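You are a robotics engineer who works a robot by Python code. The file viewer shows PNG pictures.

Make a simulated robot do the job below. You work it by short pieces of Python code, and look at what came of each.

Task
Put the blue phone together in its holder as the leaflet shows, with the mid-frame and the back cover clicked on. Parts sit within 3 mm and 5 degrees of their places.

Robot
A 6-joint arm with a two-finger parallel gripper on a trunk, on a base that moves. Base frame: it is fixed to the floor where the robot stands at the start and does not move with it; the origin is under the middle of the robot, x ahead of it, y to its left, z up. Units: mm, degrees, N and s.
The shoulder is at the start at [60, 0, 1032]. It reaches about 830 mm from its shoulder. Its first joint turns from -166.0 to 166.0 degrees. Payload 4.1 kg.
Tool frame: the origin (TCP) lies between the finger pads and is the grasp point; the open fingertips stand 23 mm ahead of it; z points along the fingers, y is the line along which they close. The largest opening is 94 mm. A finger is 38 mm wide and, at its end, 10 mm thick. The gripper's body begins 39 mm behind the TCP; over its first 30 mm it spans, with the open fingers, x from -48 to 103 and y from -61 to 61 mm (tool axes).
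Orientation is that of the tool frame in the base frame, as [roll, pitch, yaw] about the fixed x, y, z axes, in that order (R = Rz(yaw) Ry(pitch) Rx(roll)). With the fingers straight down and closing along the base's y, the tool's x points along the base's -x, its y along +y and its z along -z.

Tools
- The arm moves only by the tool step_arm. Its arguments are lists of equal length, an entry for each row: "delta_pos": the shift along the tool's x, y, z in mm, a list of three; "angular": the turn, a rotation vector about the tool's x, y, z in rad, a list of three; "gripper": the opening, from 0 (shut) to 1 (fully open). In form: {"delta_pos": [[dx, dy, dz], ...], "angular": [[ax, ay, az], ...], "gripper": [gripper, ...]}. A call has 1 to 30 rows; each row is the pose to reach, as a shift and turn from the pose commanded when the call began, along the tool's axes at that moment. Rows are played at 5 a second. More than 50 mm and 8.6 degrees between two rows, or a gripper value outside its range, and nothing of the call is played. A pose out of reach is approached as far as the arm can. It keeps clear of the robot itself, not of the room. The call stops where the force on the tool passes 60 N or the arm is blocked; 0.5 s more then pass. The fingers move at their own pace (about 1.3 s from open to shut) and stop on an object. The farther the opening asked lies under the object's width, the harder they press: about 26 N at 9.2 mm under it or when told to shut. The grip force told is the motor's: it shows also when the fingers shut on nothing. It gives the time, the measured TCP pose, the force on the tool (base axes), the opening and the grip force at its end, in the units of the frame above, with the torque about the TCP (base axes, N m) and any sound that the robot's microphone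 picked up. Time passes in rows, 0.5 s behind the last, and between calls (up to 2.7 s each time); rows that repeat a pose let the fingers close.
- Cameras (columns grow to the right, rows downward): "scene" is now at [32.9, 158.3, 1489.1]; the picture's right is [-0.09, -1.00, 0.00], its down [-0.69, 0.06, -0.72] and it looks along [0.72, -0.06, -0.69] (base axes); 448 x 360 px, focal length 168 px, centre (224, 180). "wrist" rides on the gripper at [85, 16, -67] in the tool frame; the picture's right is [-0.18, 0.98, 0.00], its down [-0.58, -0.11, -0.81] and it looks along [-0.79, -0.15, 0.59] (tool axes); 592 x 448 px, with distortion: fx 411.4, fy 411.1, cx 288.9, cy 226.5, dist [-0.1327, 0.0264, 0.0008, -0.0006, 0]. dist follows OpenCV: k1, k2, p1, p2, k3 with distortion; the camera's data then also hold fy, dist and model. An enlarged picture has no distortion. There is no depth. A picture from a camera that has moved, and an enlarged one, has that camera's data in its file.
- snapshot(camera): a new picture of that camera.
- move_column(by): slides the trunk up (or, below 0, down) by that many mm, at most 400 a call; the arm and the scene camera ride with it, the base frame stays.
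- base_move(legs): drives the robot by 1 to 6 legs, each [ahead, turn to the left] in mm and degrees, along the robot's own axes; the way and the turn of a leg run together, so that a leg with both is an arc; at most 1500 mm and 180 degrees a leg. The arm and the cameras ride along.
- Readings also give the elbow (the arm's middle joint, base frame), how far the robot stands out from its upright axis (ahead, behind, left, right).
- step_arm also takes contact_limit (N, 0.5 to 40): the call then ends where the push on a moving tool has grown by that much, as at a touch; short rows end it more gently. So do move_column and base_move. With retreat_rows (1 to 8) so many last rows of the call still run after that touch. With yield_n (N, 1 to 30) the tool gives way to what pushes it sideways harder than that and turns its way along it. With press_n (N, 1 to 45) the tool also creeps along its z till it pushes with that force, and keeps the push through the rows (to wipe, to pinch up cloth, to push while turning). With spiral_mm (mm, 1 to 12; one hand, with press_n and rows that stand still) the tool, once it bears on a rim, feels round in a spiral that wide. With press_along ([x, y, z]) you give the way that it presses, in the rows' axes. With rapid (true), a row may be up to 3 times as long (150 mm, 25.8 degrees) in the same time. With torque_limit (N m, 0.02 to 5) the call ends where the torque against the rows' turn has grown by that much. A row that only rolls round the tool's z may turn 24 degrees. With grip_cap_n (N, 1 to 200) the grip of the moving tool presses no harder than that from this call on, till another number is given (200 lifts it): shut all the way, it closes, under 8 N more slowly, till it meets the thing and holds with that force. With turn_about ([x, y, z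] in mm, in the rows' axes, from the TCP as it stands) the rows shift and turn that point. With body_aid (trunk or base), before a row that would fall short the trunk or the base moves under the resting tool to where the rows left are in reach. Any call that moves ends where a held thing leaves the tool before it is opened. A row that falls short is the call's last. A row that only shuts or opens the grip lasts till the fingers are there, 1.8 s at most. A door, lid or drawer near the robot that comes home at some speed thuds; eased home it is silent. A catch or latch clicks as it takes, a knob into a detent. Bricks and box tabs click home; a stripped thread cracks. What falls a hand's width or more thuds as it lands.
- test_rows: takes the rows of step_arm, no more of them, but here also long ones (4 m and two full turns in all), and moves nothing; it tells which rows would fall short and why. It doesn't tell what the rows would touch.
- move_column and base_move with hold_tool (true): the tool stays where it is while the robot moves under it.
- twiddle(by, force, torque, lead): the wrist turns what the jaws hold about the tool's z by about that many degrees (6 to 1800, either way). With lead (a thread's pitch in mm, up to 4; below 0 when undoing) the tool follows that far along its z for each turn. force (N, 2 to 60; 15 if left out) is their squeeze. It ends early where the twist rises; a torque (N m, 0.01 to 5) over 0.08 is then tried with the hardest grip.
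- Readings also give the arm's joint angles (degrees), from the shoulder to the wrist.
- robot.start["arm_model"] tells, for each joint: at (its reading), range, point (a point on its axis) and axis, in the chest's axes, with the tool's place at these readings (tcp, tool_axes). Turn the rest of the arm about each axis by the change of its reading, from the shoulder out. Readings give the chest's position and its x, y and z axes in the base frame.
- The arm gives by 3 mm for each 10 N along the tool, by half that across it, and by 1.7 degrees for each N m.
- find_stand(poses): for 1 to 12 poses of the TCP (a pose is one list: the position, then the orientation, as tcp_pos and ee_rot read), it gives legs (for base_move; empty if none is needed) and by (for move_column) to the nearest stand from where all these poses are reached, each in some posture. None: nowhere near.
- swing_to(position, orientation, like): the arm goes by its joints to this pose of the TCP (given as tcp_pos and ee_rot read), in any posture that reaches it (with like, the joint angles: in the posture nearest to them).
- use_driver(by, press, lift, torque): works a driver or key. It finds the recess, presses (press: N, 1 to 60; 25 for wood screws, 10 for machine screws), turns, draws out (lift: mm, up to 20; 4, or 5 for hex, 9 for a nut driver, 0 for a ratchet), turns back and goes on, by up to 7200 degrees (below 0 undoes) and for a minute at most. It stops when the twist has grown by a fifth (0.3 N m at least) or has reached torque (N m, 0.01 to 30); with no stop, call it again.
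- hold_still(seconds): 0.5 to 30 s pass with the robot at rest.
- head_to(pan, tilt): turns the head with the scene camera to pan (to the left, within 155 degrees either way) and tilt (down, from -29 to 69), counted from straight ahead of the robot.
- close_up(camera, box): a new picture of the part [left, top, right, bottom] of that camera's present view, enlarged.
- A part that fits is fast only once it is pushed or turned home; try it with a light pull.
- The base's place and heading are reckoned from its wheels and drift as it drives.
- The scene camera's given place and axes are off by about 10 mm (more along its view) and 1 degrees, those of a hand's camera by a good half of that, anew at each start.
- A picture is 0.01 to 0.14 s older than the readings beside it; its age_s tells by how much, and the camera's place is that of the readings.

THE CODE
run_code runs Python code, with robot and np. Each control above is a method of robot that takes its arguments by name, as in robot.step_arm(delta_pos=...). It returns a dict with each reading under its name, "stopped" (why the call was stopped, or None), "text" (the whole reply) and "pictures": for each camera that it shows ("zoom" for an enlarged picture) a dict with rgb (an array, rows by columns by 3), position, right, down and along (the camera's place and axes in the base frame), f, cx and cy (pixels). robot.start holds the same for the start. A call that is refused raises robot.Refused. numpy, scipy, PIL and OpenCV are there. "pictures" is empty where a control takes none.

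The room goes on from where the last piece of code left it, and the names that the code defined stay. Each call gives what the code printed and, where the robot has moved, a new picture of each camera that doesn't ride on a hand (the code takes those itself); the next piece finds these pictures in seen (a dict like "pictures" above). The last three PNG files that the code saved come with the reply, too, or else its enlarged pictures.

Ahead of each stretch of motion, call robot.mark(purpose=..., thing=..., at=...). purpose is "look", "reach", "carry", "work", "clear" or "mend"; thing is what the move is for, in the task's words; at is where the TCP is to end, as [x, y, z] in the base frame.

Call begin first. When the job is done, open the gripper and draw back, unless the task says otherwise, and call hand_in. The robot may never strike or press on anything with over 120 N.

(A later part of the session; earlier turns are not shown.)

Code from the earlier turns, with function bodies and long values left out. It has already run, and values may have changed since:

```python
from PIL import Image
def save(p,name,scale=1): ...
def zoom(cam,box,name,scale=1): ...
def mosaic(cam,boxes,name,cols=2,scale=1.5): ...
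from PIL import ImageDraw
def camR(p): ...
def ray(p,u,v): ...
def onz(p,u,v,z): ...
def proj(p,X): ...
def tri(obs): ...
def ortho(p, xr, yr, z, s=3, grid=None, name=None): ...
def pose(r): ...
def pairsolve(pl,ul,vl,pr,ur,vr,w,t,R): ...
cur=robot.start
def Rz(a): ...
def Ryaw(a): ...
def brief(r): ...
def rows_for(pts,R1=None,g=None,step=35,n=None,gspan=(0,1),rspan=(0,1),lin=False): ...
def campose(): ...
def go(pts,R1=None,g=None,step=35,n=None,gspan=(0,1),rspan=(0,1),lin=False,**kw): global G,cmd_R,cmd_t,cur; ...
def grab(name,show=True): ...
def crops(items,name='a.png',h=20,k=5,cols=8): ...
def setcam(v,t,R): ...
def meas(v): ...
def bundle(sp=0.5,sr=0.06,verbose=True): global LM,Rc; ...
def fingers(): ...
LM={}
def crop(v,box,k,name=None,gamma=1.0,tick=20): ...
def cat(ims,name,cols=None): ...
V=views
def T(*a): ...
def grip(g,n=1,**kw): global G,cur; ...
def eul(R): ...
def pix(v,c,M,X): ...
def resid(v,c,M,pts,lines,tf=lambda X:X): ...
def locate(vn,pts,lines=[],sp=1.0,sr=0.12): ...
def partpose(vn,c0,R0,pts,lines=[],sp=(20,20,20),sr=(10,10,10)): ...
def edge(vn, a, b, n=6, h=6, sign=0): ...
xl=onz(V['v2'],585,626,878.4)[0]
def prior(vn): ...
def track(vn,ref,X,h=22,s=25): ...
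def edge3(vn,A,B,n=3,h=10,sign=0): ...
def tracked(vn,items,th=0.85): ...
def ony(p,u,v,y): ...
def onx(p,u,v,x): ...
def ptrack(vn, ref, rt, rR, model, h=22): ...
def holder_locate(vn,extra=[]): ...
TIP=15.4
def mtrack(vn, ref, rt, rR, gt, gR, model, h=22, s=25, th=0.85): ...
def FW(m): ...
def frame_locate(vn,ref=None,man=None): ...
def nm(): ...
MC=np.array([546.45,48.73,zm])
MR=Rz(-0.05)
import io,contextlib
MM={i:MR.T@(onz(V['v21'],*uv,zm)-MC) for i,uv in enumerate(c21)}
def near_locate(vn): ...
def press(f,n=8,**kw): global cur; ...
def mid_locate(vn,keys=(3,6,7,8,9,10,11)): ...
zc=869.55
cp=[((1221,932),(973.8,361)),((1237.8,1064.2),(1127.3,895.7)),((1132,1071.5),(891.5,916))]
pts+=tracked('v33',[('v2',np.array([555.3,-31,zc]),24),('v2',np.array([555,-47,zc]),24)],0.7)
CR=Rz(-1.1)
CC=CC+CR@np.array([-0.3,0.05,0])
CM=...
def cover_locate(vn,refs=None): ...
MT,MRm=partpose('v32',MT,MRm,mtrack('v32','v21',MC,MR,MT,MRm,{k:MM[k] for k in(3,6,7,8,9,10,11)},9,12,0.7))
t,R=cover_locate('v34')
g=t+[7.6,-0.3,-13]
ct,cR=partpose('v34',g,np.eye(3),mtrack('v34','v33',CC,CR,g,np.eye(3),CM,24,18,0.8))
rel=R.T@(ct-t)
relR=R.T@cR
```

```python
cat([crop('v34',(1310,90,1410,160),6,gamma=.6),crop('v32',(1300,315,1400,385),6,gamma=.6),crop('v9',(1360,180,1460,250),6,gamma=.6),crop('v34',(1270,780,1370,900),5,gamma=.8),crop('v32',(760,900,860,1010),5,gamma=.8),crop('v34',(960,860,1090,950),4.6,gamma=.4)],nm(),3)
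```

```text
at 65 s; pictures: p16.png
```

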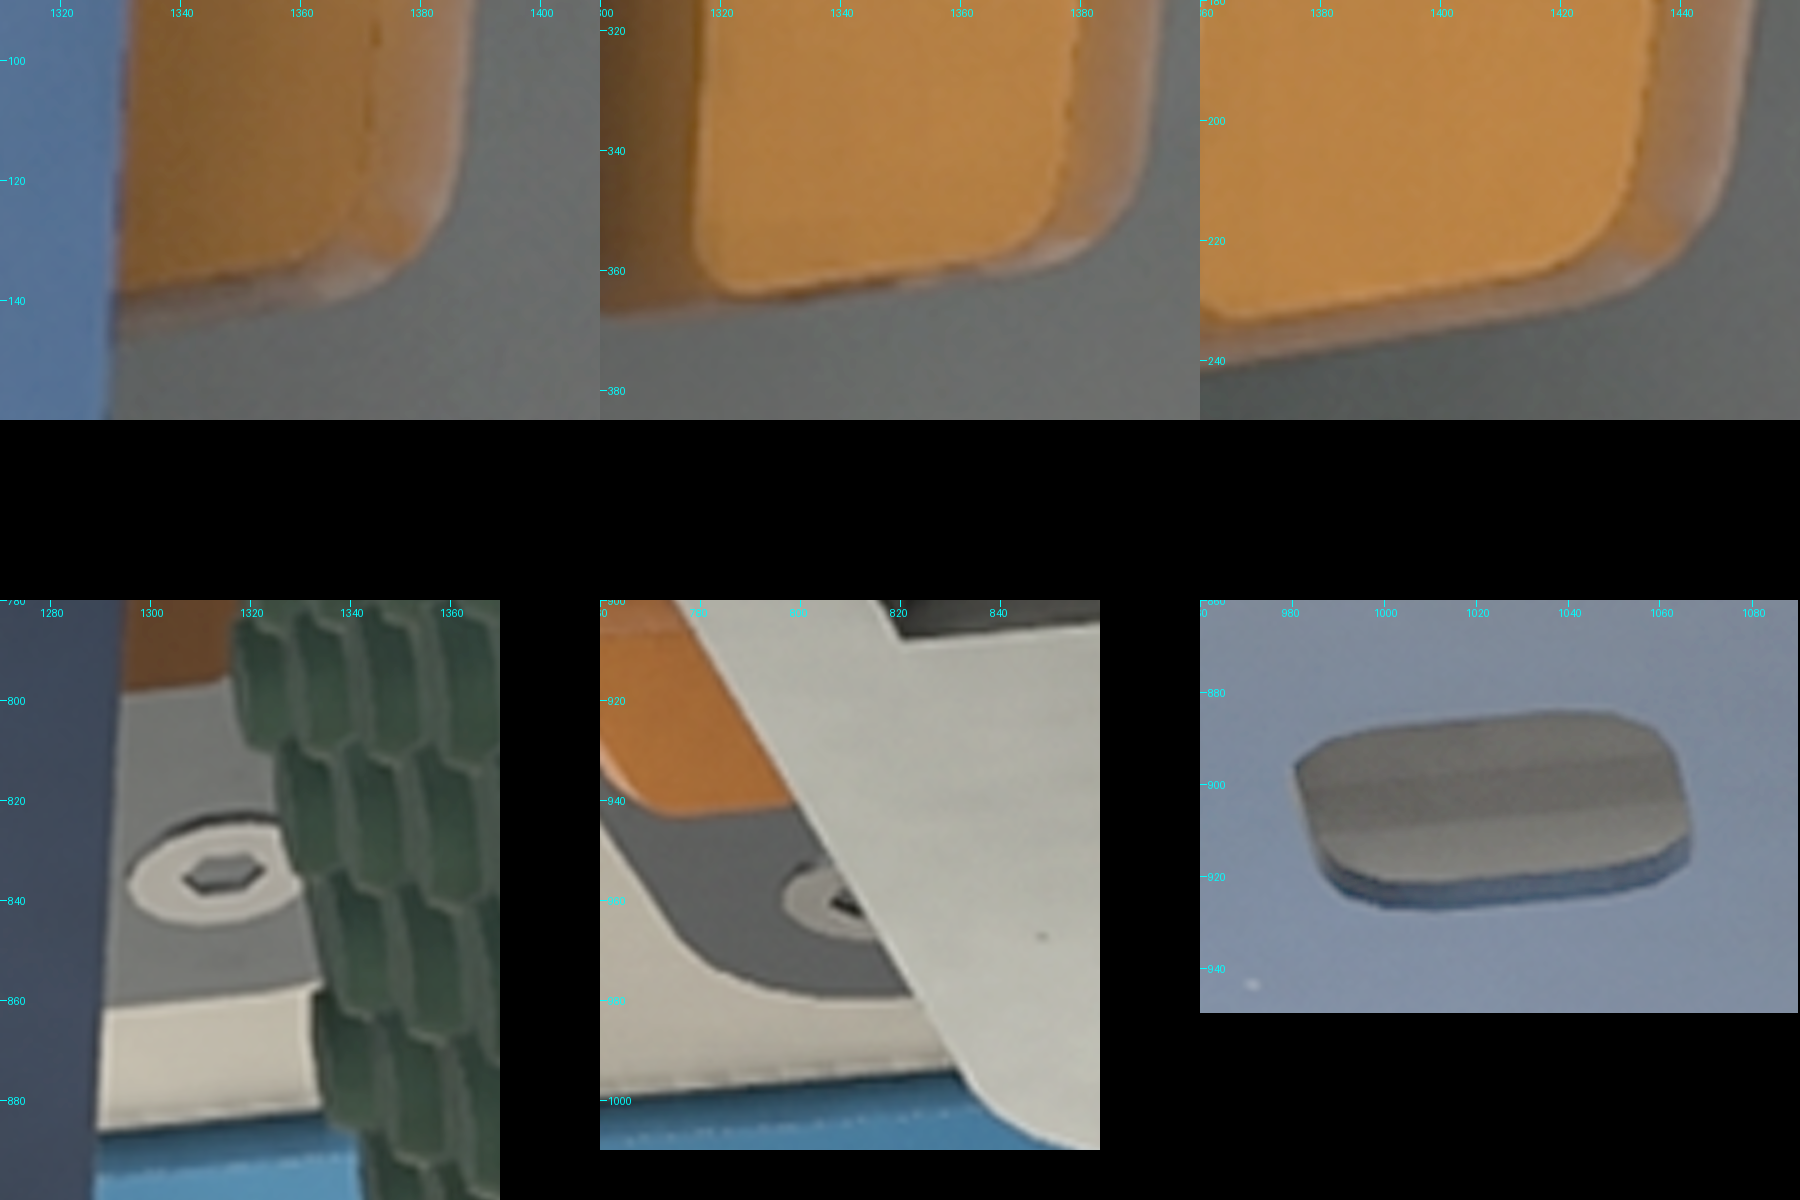

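```python
LUG=([xl,-130,878.4],[xl,-120,878.4])
def hl(vn,pts,lug):
    x=V[vn]['et'][0]
    ln=[edge3(vn,[x-40,-113.15,865.3],[x-12,-113.18,865.3],4,4),edge3(vn,[x-52,-217.15,865.3],[x-25,-217.15,865.3],4,4),(*LUG,[lug])]
    return locate(vn,pts,ln)
hl('v32',[(LM['sFR'],(812.5,960))],(1345,360.7))
MT,MRm=partpose('v32',MT,MRm,mtrack('v32','v21',MC,MR,MT,MRm,{k:MM[k] for k in(3,6,7,8,9,10,11)},9,12,0.7))
t,R=hl('v34',[(LM['sFL'],(1314.7,834.6))],(1345,136.3))
print('cover',t+R@rel,eul(R@relR))
# grey stripe of the mid-frame seen through the cover's camera hole
print([onz(V['v34'],1022,y,MT[2])[0] for y in(897.5,907.5)],[onz(V['v32'],1045,y,MT[2])[0] for y in(981.5,990.5)])
```

```text
v32 true [ 386.56 -164.61  900.36] [-0.09 -0.2   0.48] minus cmd [-0.29  0.29 -0.14] sd [0.13 0.11 0.07 0.11 0.06 0.05] 
  res [-0.15 -0.22 -2.35  1.2   1.    0.54  0.37  0.02 -0.08 -0.43 -0.07]
part [ 410.41 -165.47  884.76] [-0.2  -0.22 -0.11] rel to tcp [ 23.79  -1.03 -15.68] [-0.12 -0.02 -0.59] sd [0.08 0.04 0.09 0.14 0.07 0.04] 
  res [ 0.04  0.    0.01 -0.04 -0.02 -0.02 -0.04 -0.    0.03 -0.01 -0.01  0.07  0.01  0.01]
v34 true [ 403.12 -164.13  905.65] [ 0.06 -0.27  0.12] minus cmd [-0.18  0.67 -0.35] sd [0.1  0.12 0.06 0.11 0.06 0.05] 
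  res [-0.05  0.08 -2.39  1.21  0.81  0.67  0.34  0.11 -0.12 -0.35  0.03]
cover [ 411.02 -164.53  892.68] [ 0.41 -0.42  0.02]
[np.float64(471.1486217643014), np.float64(474.0327945280052)] [np.float64(471.0384828928685), np.float64(474.1215820593431)]
at 65 s; pictures: none, as the robot has not moved
```

```python
LM['gq']=onz(V['v34'],1364,130,878.4)
def cl2(vn):
    prior(vn)
    pts=tracked(vn,[('v34','sFL',10),('v34','gq',16)],0.75)
    with contextlib.redirect_stdout(io.StringIO()): locate(vn,pts)
    x=V[vn]['et'][0]
    return locate(vn,pts,[edge3(vn,[x-40,-113.15,865.3],[x-12,-113.18,865.3],4,4),edge3(vn,[x-52,-217.15,865.3],[x-25,-217.15,865.3],4,5)])
go([[403.15,-165.15,902.5]],n=3,lin=True,contact_limit=3)
v=grab('v35',show=False)
t,R=cl2('v35');print('err',t+R@rel-MT,eul(R@relR))
Image.fromarray(v['rgb'][:1100,150:1500]).save(nm())
```

```text
t 66.5 tcp [401.7, -165.0, 903.5] rot [179.9, 0.2, 179.9] F [0.3, 0.7, -0.2] T [-0.02, -0.03, 0.02] w 67.3 gf 17.4 stop None
   ["joints allow a turn about the tool's z of: [190.0, -140.0]"]
   cmd [ 403.15 -165.15  902.5 ] cam-based [ 404.11 -163.63  903.3 ]
v35 true [ 403.27 -164.44  902.63] [ 0.09 -0.28  0.11] minus cmd [0.12 0.71 0.13] sd [0.1  0.1  0.06 0.1  0.06 0.05] 
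  res [ 0.14 -0.04 -0.03  0.   -2.7   1.44  1.08  0.46  0.42  0.04 -0.09 -0.46]
err [0.76 0.63 4.9 ] [ 0.45 -0.43  0.01]
at 67 s; pictures: scene, p17.png
```

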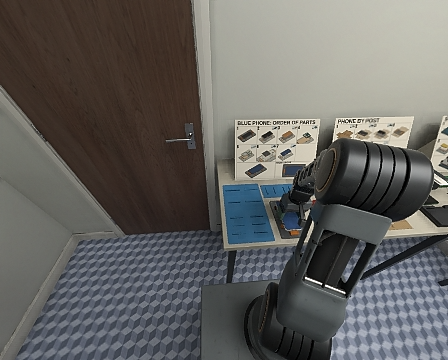

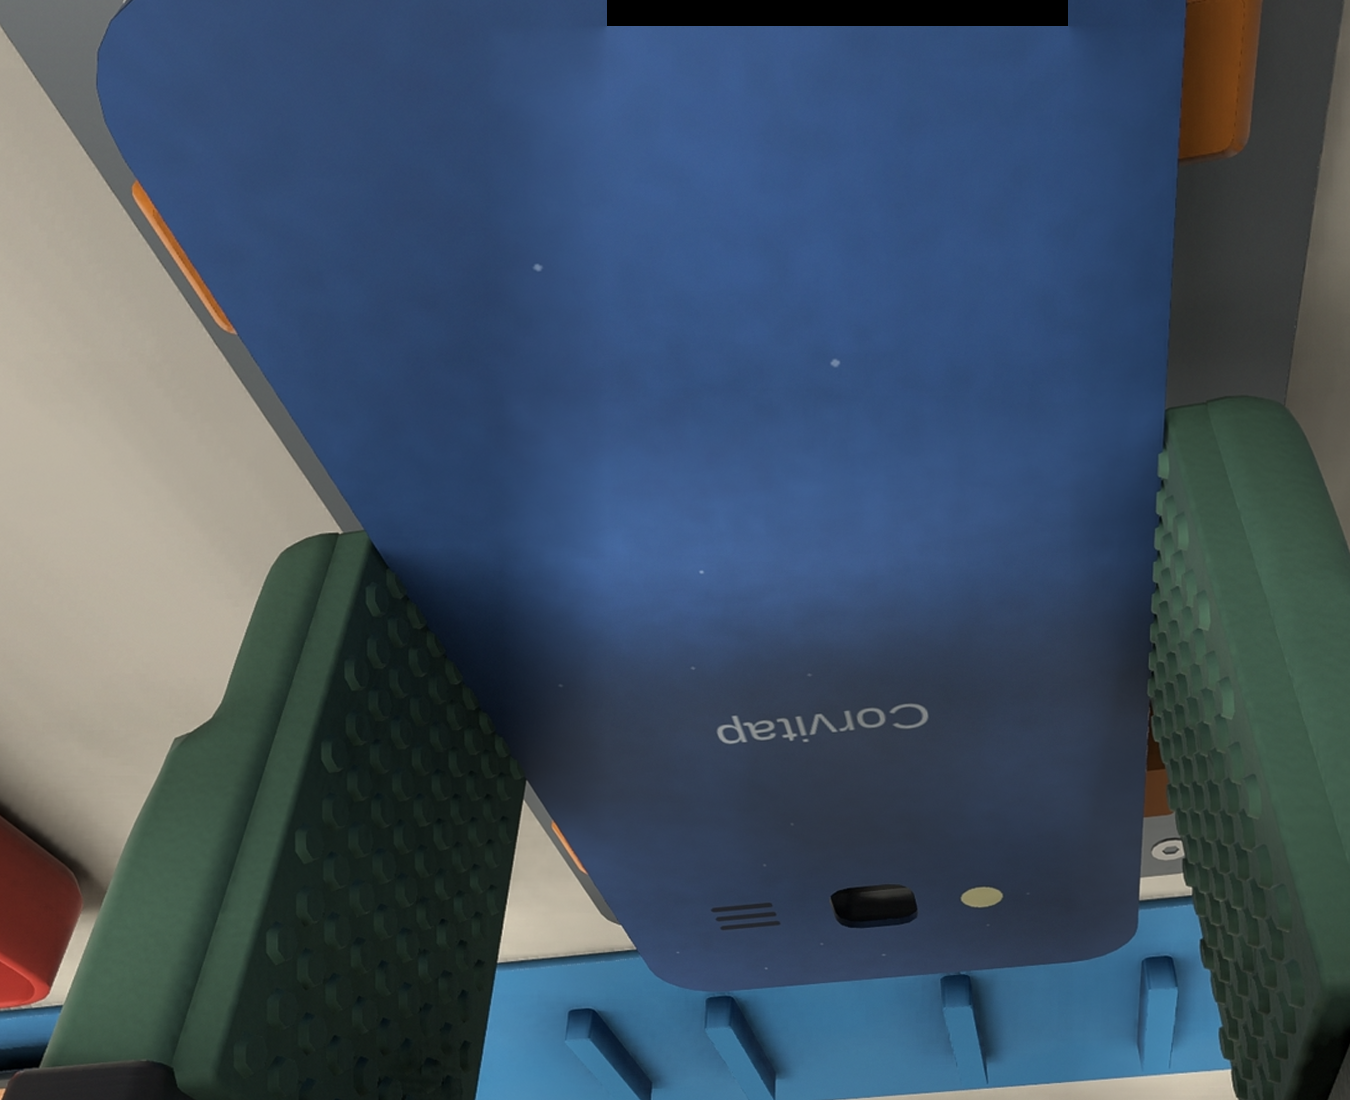

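```python
go([[402.55,-165.65,902.2]],n=1)
v=grab('v36',show=False)
t,R=cl2('v36');e=t+R@rel-MT;print('err',e,eul(R@relR))
if np.abs(e[:2]).max()<0.45:
    go([[402.55,-165.65,897.6]],n=6,lin=True,contact_limit=5)
    v=grab('v37',show=False)
    t,R=cl2('v37');e=t+R@rel-MT;print('err',e,eul(R@relR))
    partpose('v37',t+R@rel,np.eye(3),mtrack('v37','v33',CC,CR,t+R@rel,np.eye(3),CM,24,18,0.8))
Image.fromarray(v['rgb'][:1100,150:1500]).save(nm())
```

```text
t 66.9 tcp [400.0, -165.7, 904.0] rot [179.9, 0.2, 179.9] F [-0.5, 0.0, -0.5] T [-0.02, -0.03, 0.01] w 67.3 gf 17.8 stop None
   ["joints allow a turn about the tool's z of: [190.0, -140.0]"]
   cmd [ 402.55 -165.65  902.2 ] cam-based [ 401.51 -165.43  903.2 ]
  lost v34 sFL 0.73
v36 true [ 401.57 -165.49  903.06] [ 0.04 -0.57 -0.14] minus cmd [-0.98  0.16  0.86] sd [0.14 0.12 0.1  0.1  0.11 0.09] 
  res [ 0.26  0.01 -2.62  0.85  1.08  0.8   1.05  1.66  2.26 -5.63]
err [-0.87 -0.46  5.37] [ 0.39 -0.72 -0.24]
at 67 s; pictures: scene, p18.png
```

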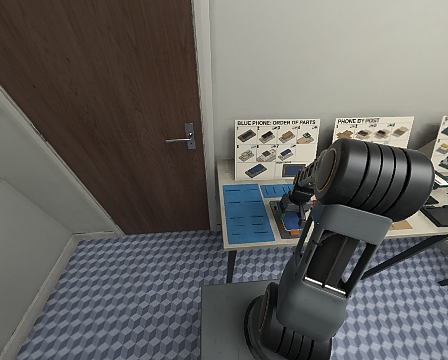

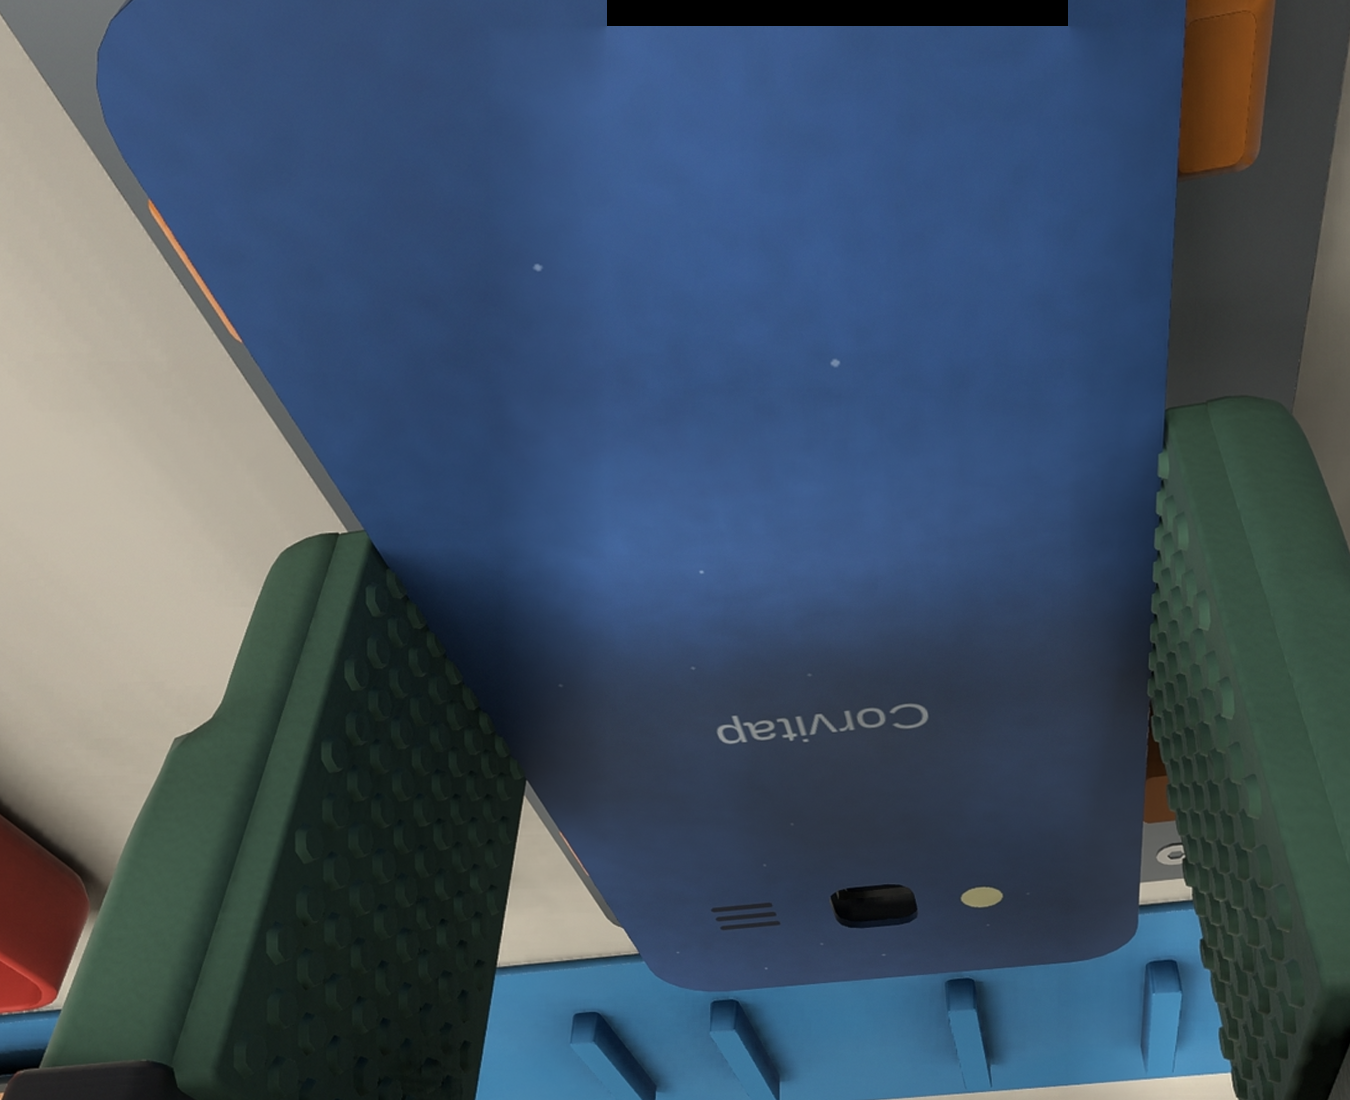

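```python
def cl2(vn):
    prior(vn)
    pts=tracked(vn,[('v35','sFL',7),('v35','gq',16),('v35','r2',16),('v35','r3',16)],0.75)
    with contextlib.redirect_stdout(io.StringIO()): locate(vn,pts)
    x=V[vn]['et'][0]
    return locate(vn,pts,[edge3(vn,[x-30,-113.15,865.3],[x-12,-113.18,865.3],3,3),edge3(vn,[x-52,-217.15,865.3],[x-44,-217.15,865.3],3,7)])
t,R=cl2('v36');print('err',t+R@rel-MT,eul(R@relR))
go([[402.6,-165.6,901.6]],n=1)
v=grab('v37',show=False)
t,R=cl2('v37');e=t+R@rel-MT;print('err',e,eul(R@relR))
if np.abs(e[:2]).max()<0.5:
    go([[402.6,-165.6,897.6]],n=6,lin=True,contact_limit=5)
    v=grab('v38',show=False)
    t,R=cl2('v38');e=t+R@rel-MT;print('err',e,eul(R@relR))
    partpose('v38',t+R@rel,np.eye(3),mtrack('v38','v33',CC,CR,t+R@rel,np.eye(3),CM,24,18,0.8))
Image.fromarray(v['rgb'][:1100,150:1500]).save(nm())
```

```text
v36 true [ 402.17 -165.21  902.36] [ 0.12 -0.26  0.1 ] minus cmd [-0.38  0.44  0.16] sd [0.09 0.07 0.06 0.07 0.04 0.03] 
  res [ 0.11 -0.25 -0.96 -0.04  0.09 -0.09  0.16  0.19  0.86  0.2  -0.21  0.24  0.01 -0.21]
err [-0.34 -0.13  4.62] [ 0.47 -0.41  0.  ]
t 67.4 tcp [402.2, -164.7, 900.8] rot [179.9, 0.1, 179.9] F [0.3, 0.3, 0.1] T [0.01, 0.01, -0.02] w 67.3 gf 17.5 stop None
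   ["joints allow a turn about the tool's z of: [190.0, -140.0]"]
   cmd [ 402.6 -165.6  901.6] cam-based [ 402.51 -165.63  899.7 ]
  lost v35 sFL 0.62
v37 true [ 403.24 -165.43  901.21] [ 0.1  -0.25  0.09] minus cmd [ 0.64  0.17 -0.39] sd [0.09 0.08 0.06 0.08 0.04 0.03] 
  res [-0.99 -0.14  0.18  0.06  0.25  0.15  0.78  0.37 -0.3   0.09  0.11 -0.13]
err [ 0.72 -0.36  3.47] [ 0.45 -0.4  -0.01]
at 67 s; pictures: scene, p19.png
```

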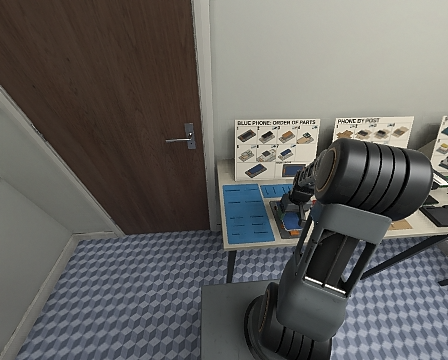

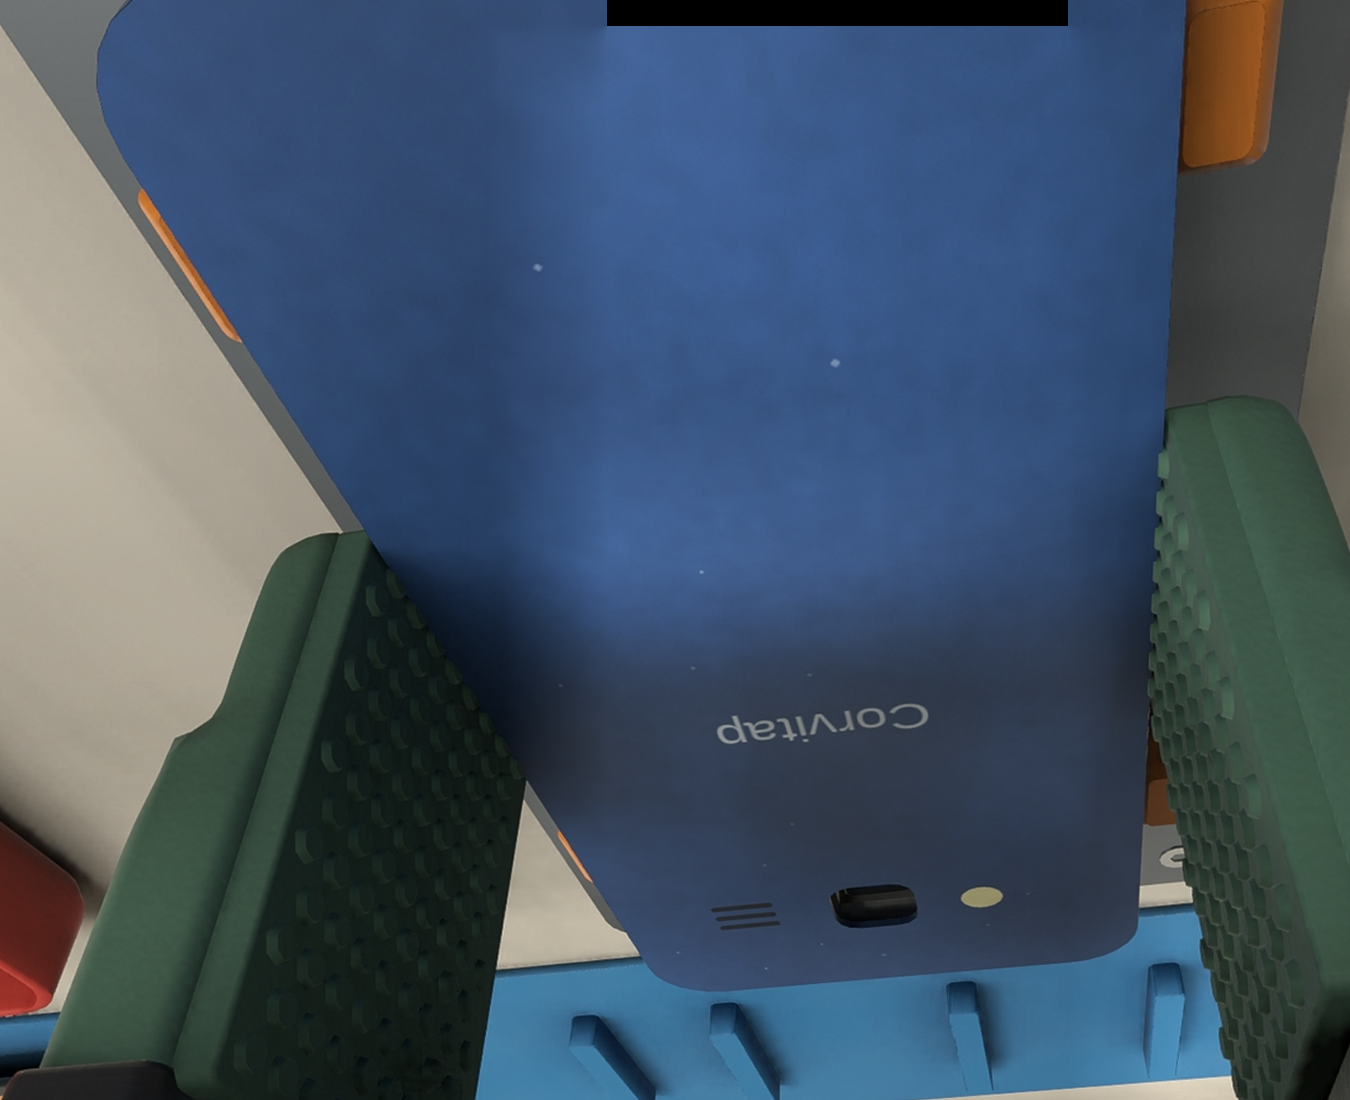

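```python
go([[402.3,-165.5,897.2]],n=6,lin=True,contact_limit=5)
v=grab('v38',show=False)
t,R=cl2('v38');e=t+R@rel-MT;print('err',e,eul(R@relR))
partpose('v38',t+R@rel,np.eye(3),mtrack('v38','v33',CC,CR,t+R@rel,np.eye(3),CM,24,18,0.8))
Image.fromarray(v['rgb'][:1100,150:1500]).save(nm())
```

```text
t 68.7 tcp [400.5, -164.7, 899.2] rot [179.9, 0.1, 179.9] F [1.0, 3.1, 1.3] T [0.04, 0.0, -0.06] w 67.3 gf 18.0 stop None
   ["joints allow a turn about the tool's z of: [200.0, -140.0]", 'heard: snap']
   cmd [ 402.3 -165.5  897.2] cam-based [ 402.91 -165.53  896.6 ]
  lost v35 sFL 0.6
v38 true [ 402.4  -165.18  898.62] [-0.01 -0.28  0.06] minus cmd [0.1  0.32 1.42] sd [0.09 0.07 0.06 0.08 0.04 0.03] 
  res [ 0.87 -0.04  0.28  0.44  0.35  0.06  0.01 -0.34 -0.93  0.13 -0.12 -0.12]
err [-0.11 -0.13  0.89] [ 0.35 -0.43 -0.04]
part [ 410.31 -165.6   885.65] [ 0.35 -0.43 -0.04] rel to tcp [  7.85  -0.43 -13.01] [ 0.36 -0.15 -0.1 ] sd [0.16 0.05 0.16 0.2  0.12 0.05] 
  res [-0.18 -0.    0.02  0.07  0.25  0.03  0.17 -0.06  0.16 -0.08  0.08 -0.01 -0.15 -0.04 -0.38  0.07]
at 69 s; pictures: scene, p20.png
```

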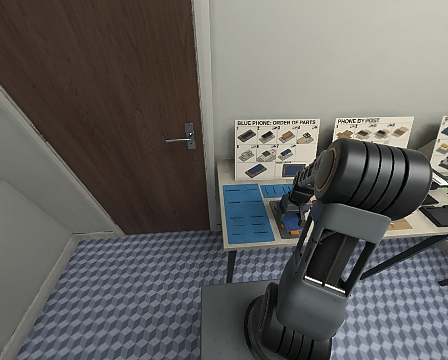

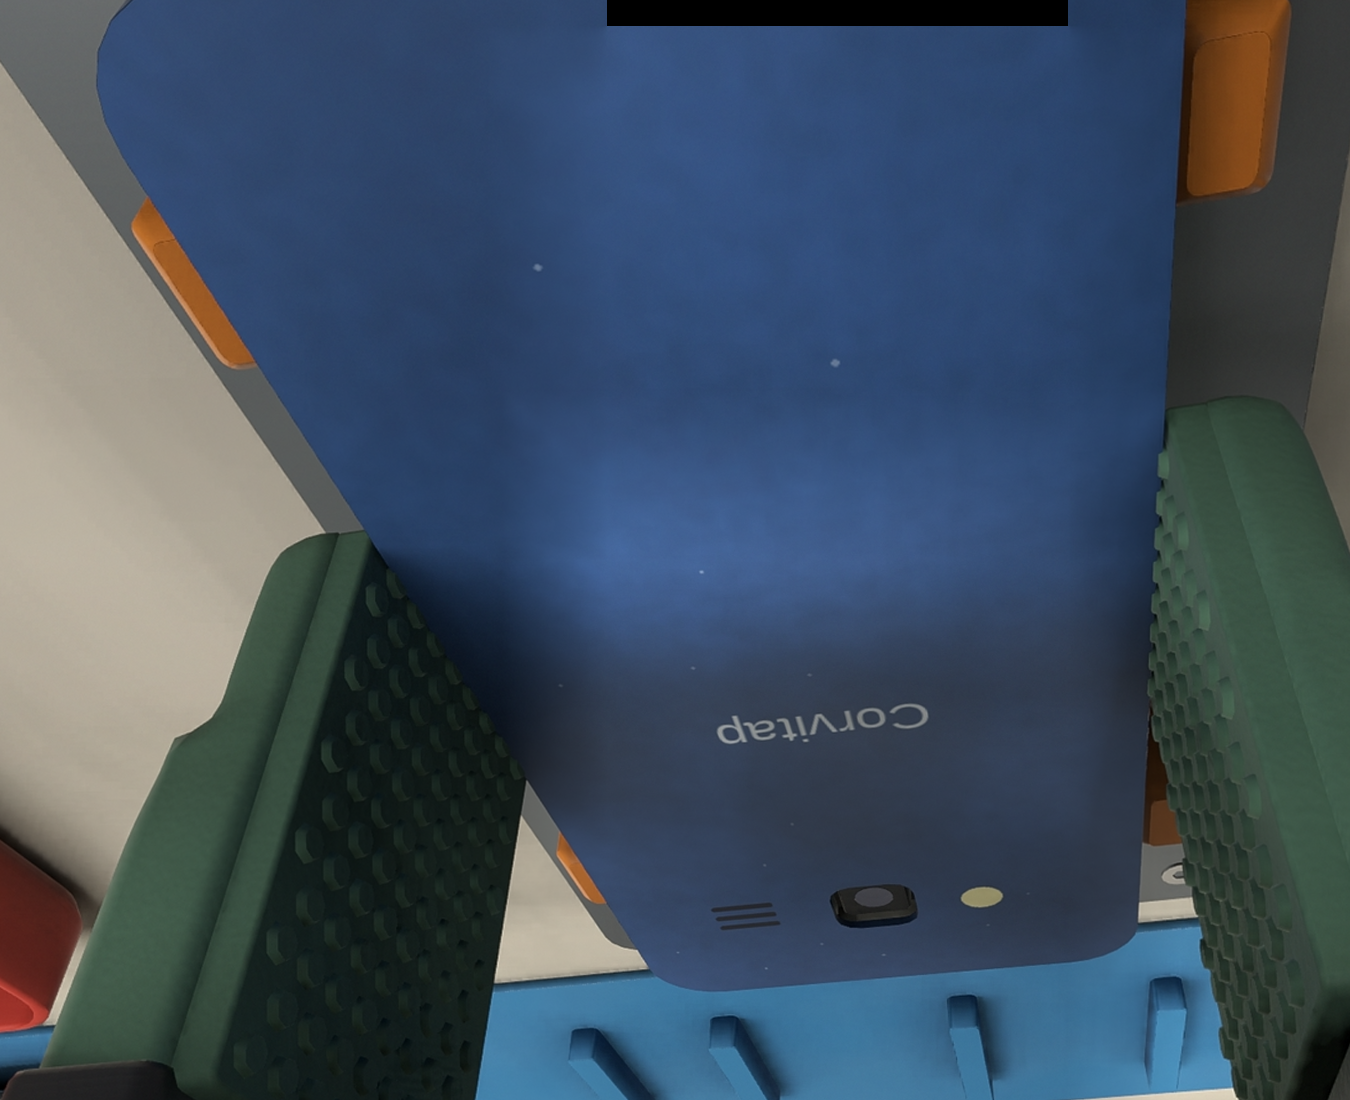

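```python
robot.mark(purpose='work',thing='back cover',at=[402.3,-165.2,898])
go([[402.3,-165.2,894.2]],n=3)
grab('v39',show=False)
go([[402.4,-165.1,901.3]],n=4)
v=grab('v40',show=False)
t,R=cl2('v40');e=t+R@rel-MT;print('err',e,eul(R@relR))
cat([crop(k,(940,850,1120,960),3.3,gamma=.5) for k in('v38','v39','v40')],nm())
```

```text
t 70.0 tcp [402.1, -165.0, 898.5] rot [-180.0, 0.1, 179.9] F [-1.8, 4.2, 8.0] T [0.01, -0.2, -0.02] w 67.4 gf 15.5 stop None
   ["joints allow a turn about the tool's z of: [200.0, -140.0]", 'heard: snap']
   cmd [ 402.3 -165.2  894.2] cam-based [ 403.11 -165.83  897.  ]
t 71.1 tcp [401.8, -164.9, 902.3] rot [-180.0, 0.1, 179.8] F [0.2, 0.1, 0.4] T [-0.03, -0.03, 0.04] w 67.4 gf 14.9 stop None
   ["joints allow a turn about the tool's z of: [190.0, -140.0]", 'heard: pop']
   cmd [ 402.4 -165.1  901.3] cam-based [ 401.71 -165.93  900.3 ]
  lost v35 sFL 0.59
v40 true [ 402.89 -165.57  901.35] [-0.02 -0.19  0.03] minus cmd [ 0.49 -0.47  0.05] sd [0.09 0.08 0.06 0.08 0.04 0.03] 
  res [-0.78 -0.09  0.15 -0.08  0.26  0.15  0.72  0.29 -0.39  0.18 -0.08 -0.08]
err [ 0.36 -0.53  3.6 ] [ 0.33 -0.34 -0.07]
at 71 s; pictures: scene, p21.png
```

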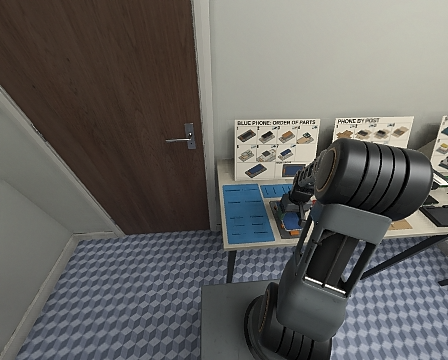

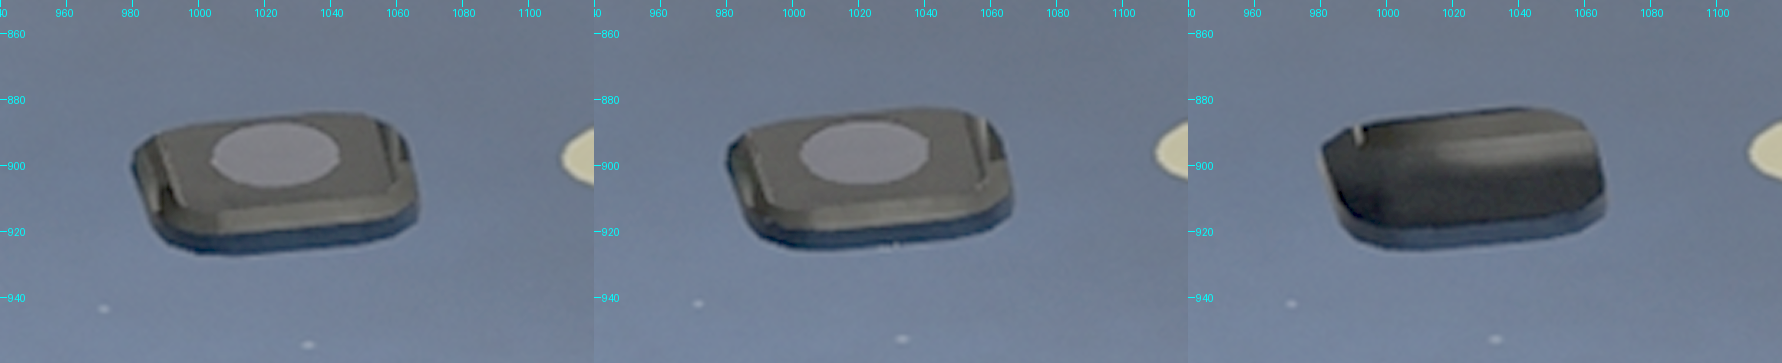

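```python
V['v39']['ct']=np.array([402.5,-165.2,898.2])
for k in('v39','v40'):
    t,R=cl2(k)
    ct,cR=partpose(k,t+R@rel,np.eye(3),mtrack(k,'v33',CC,CR,t+R@rel,np.eye(3),CM,24,18,0.8))
Image.fromarray(V['v40']['rgb']).save(nm())
p=zoom('scene',[268,205,308,240],nm(),2.5)
```

```text
lost v35 sFL 0.71
v39 true [ 402.74 -164.91  897.39] [-0.01 -0.25  0.06] minus cmd [ 0.24  0.29 -0.81] sd [0.09 0.07 0.06 0.08 0.04 0.03] 
  res [-0.4  -0.13  0.05  0.07  0.16  0.25  0.39  0.16 -0.31  0.14  0.04 -0.06]
part [ 410.75 -165.3   884.3 ] [ 0.14 -0.2  -0.07] rel to tcp [  7.95  -0.4  -13.13] [ 0.15  0.05 -0.14] sd [0.16 0.05 0.16 0.2  0.12 0.05] 
  res [-0.09 -0.    0.01  0.05  0.14  0.04  0.11 -0.05  0.03 -0.08  0.05  0.03 -0.11 -0.02 -0.15  0.04]
  lost v35 sFL 0.59
v40 true [ 402.89 -165.57  901.35] [-0.02 -0.19  0.03] minus cmd [ 0.49 -0.47  0.05] sd [0.09 0.08 0.06 0.08 0.04 0.03] 
  res [-0.78 -0.09  0.15 -0.08  0.26  0.15  0.72  0.29 -0.39  0.18 -0.08 -0.08]
part [ 410.87 -166.    888.25] [ 0.13 -0.15 -0.11] rel to tcp [  7.94  -0.43 -13.13] [ 0.16  0.04 -0.14] sd [0.16 0.05 0.16 0.2  0.12 0.05] 
  res [-0.09 -0.01  0.01  0.08  0.16  0.03  0.13 -0.02  0.04 -0.12  0.04 -0.02 -0.17 -0.01 -0.13  0.05]
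at 71 s; pictures: p22.png, p23.png
```

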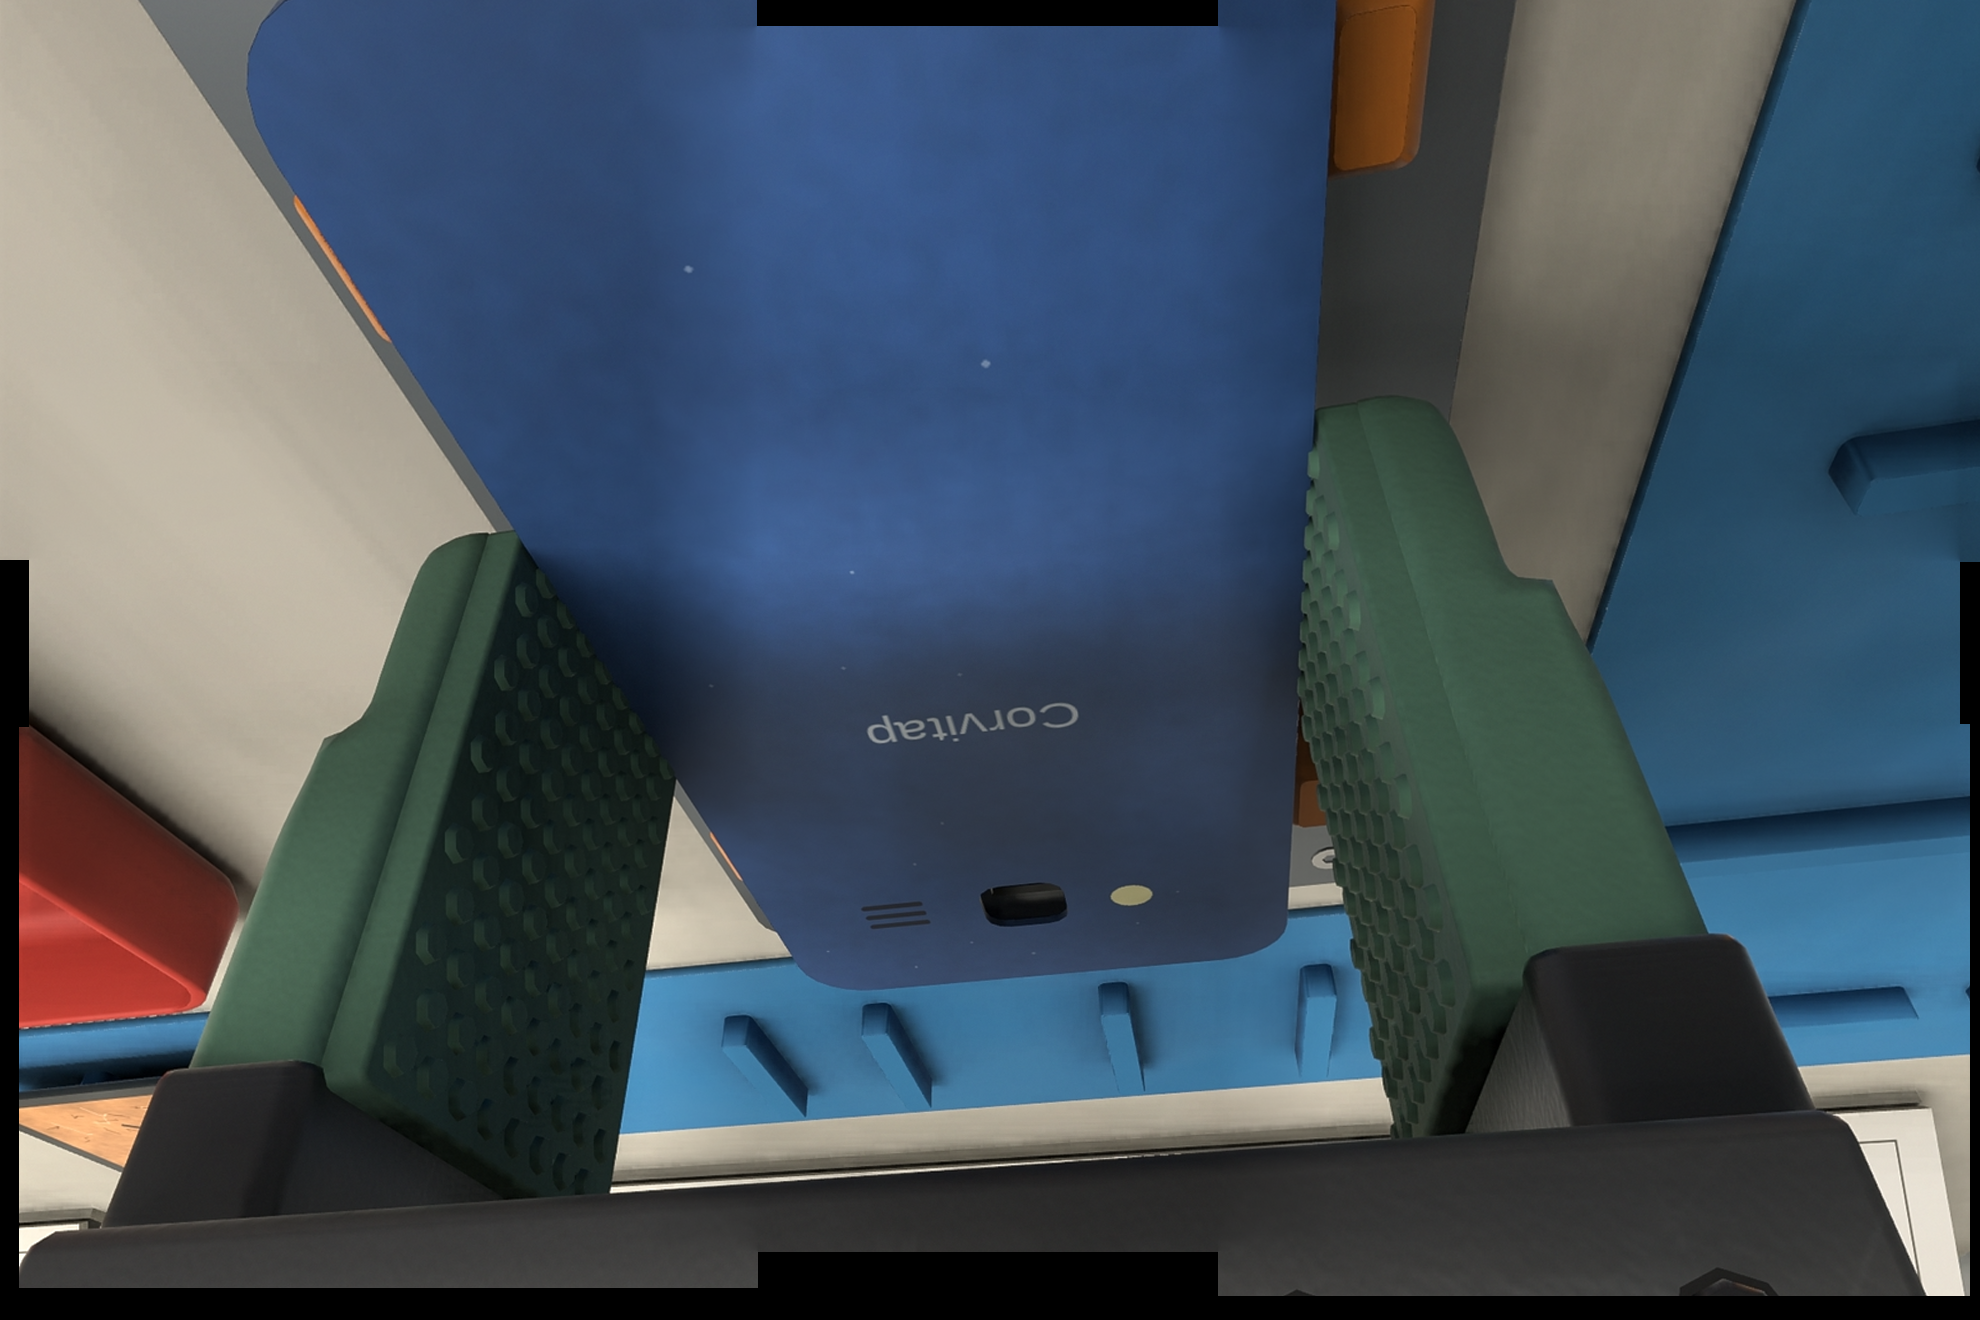

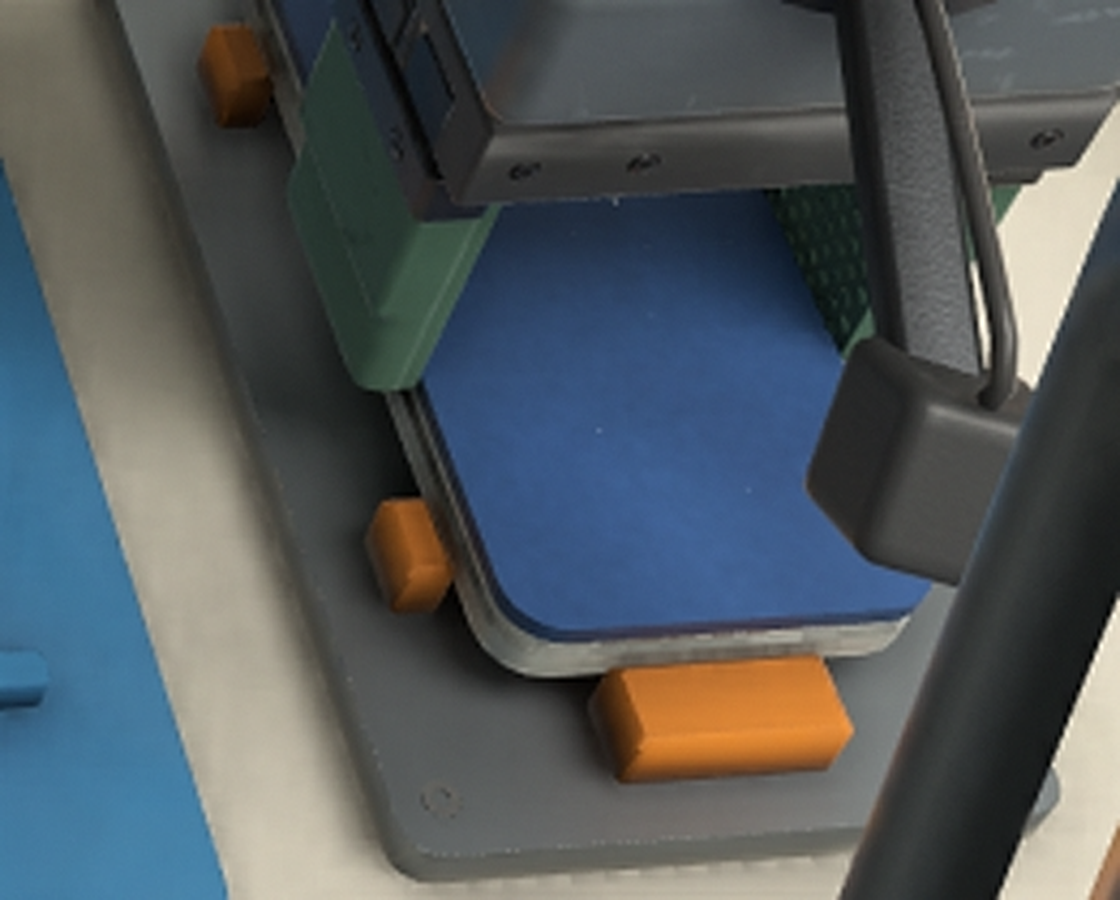

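```python
print(MM[11])
ims=[]
for k in('v37','v38','v39','v40'):
    I=crop(k,(970,870,1080,940),7,gamma=.45);d=ImageDraw.Draw(I)
    for z,c in((884.8,'red'),(883.5,'yellow')):
        a,b=proj(V[k],np.array([[410.6+MM[11][0],-171,z],[410.6+MM[11][0],-160,z]]))
        for q in(a,(a+b)/2,b): d.ellipse([(q[0]-970)*7-3,(q[1]-870)*7-3,(q[0]-970)*7+3,(q[1]-870)*7+3],fill=c)
    ims.append(I)
cat(ims,nm(),2)
```

```text
[53.13  5.55  0.  ]
at 71 s; pictures: p24.png
```

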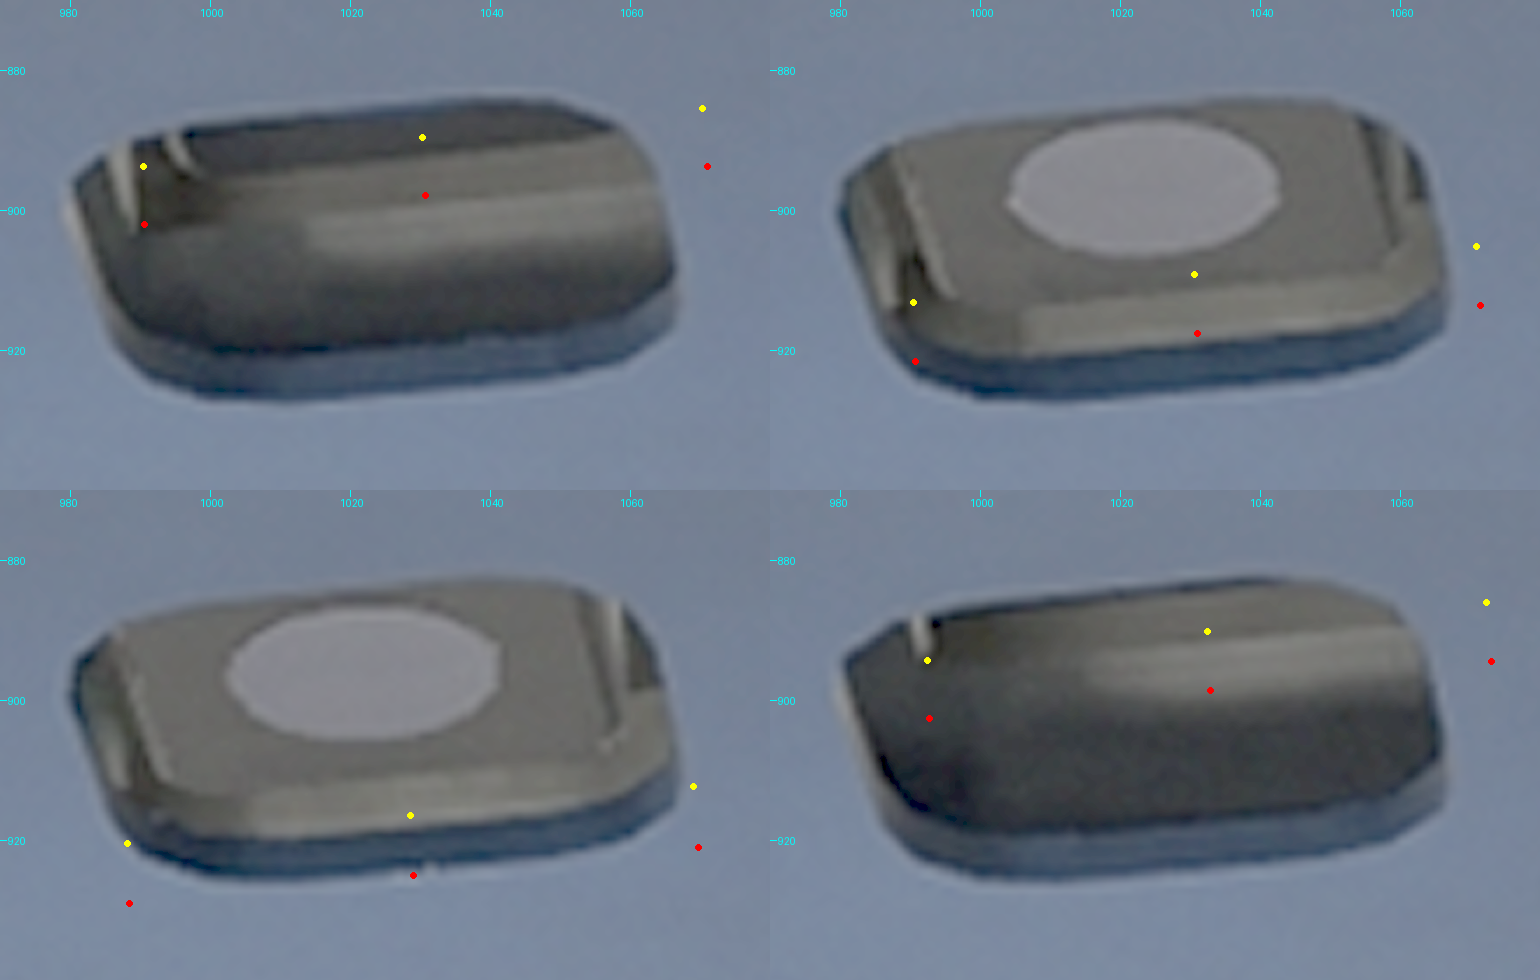

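```python
robot.mark(purpose='mend',thing='back cover',at=[402.5,-164.8,897.4])
go([[402.35,-164.75,900.6],[402.35,-164.75,893.6]],n=8,lin=True)
v=grab('v41',show=False);v['ct']=np.array([402.5,-164.9,897.4])
t,R=cl2('v41')
ct,cR=partpose('v41',t+R@rel,np.eye(3),mtrack('v41','v33',CC,CR,t+R@rel,np.eye(3),CM,24,18,0.8))
cat([crop(k,(940,850,1120,960),4,gamma=.5) for k in('v39','v41')],nm())
```

```text
t 72.8 tcp [400.1, -164.1, 897.6] rot [-180.0, 0.2, 179.9] F [0.1, -0.2, 8.9] T [0.02, 0.01, -0.01] w 67.4 gf 14.6 stop None
   ["joints allow a turn about the tool's z of: [190.0, -140.0]", 'heard: snap']
   cmd [ 402.35 -164.75  893.6 ] cam-based [ 401.31 -163.93  896.6 ]
  lost v35 sFL 0.69
v41 true [ 402.71 -164.85  897.39] [-0.07 -0.33  0.05] minus cmd [ 0.21  0.05 -0.01] sd [0.09 0.07 0.06 0.08 0.04 0.03] 
  res [-0.02 -0.05  0.1   0.14  0.33  0.17  0.26 -0.   -0.51 -0.04  0.01  0.06]
part [ 410.73 -165.28  884.31] [ 0.09 -0.29 -0.08] rel to tcp [  7.94  -0.42 -13.13] [ 0.16  0.04 -0.13] sd [0.16 0.05 0.16 0.2  0.12 0.05] 
  res [-0.09 -0.01  0.01  0.06  0.16  0.02  0.1  -0.01  0.03 -0.12  0.07  0.01 -0.1   0.   -0.2   0.04]
at 73 s; pictures: scene, p25.png
```

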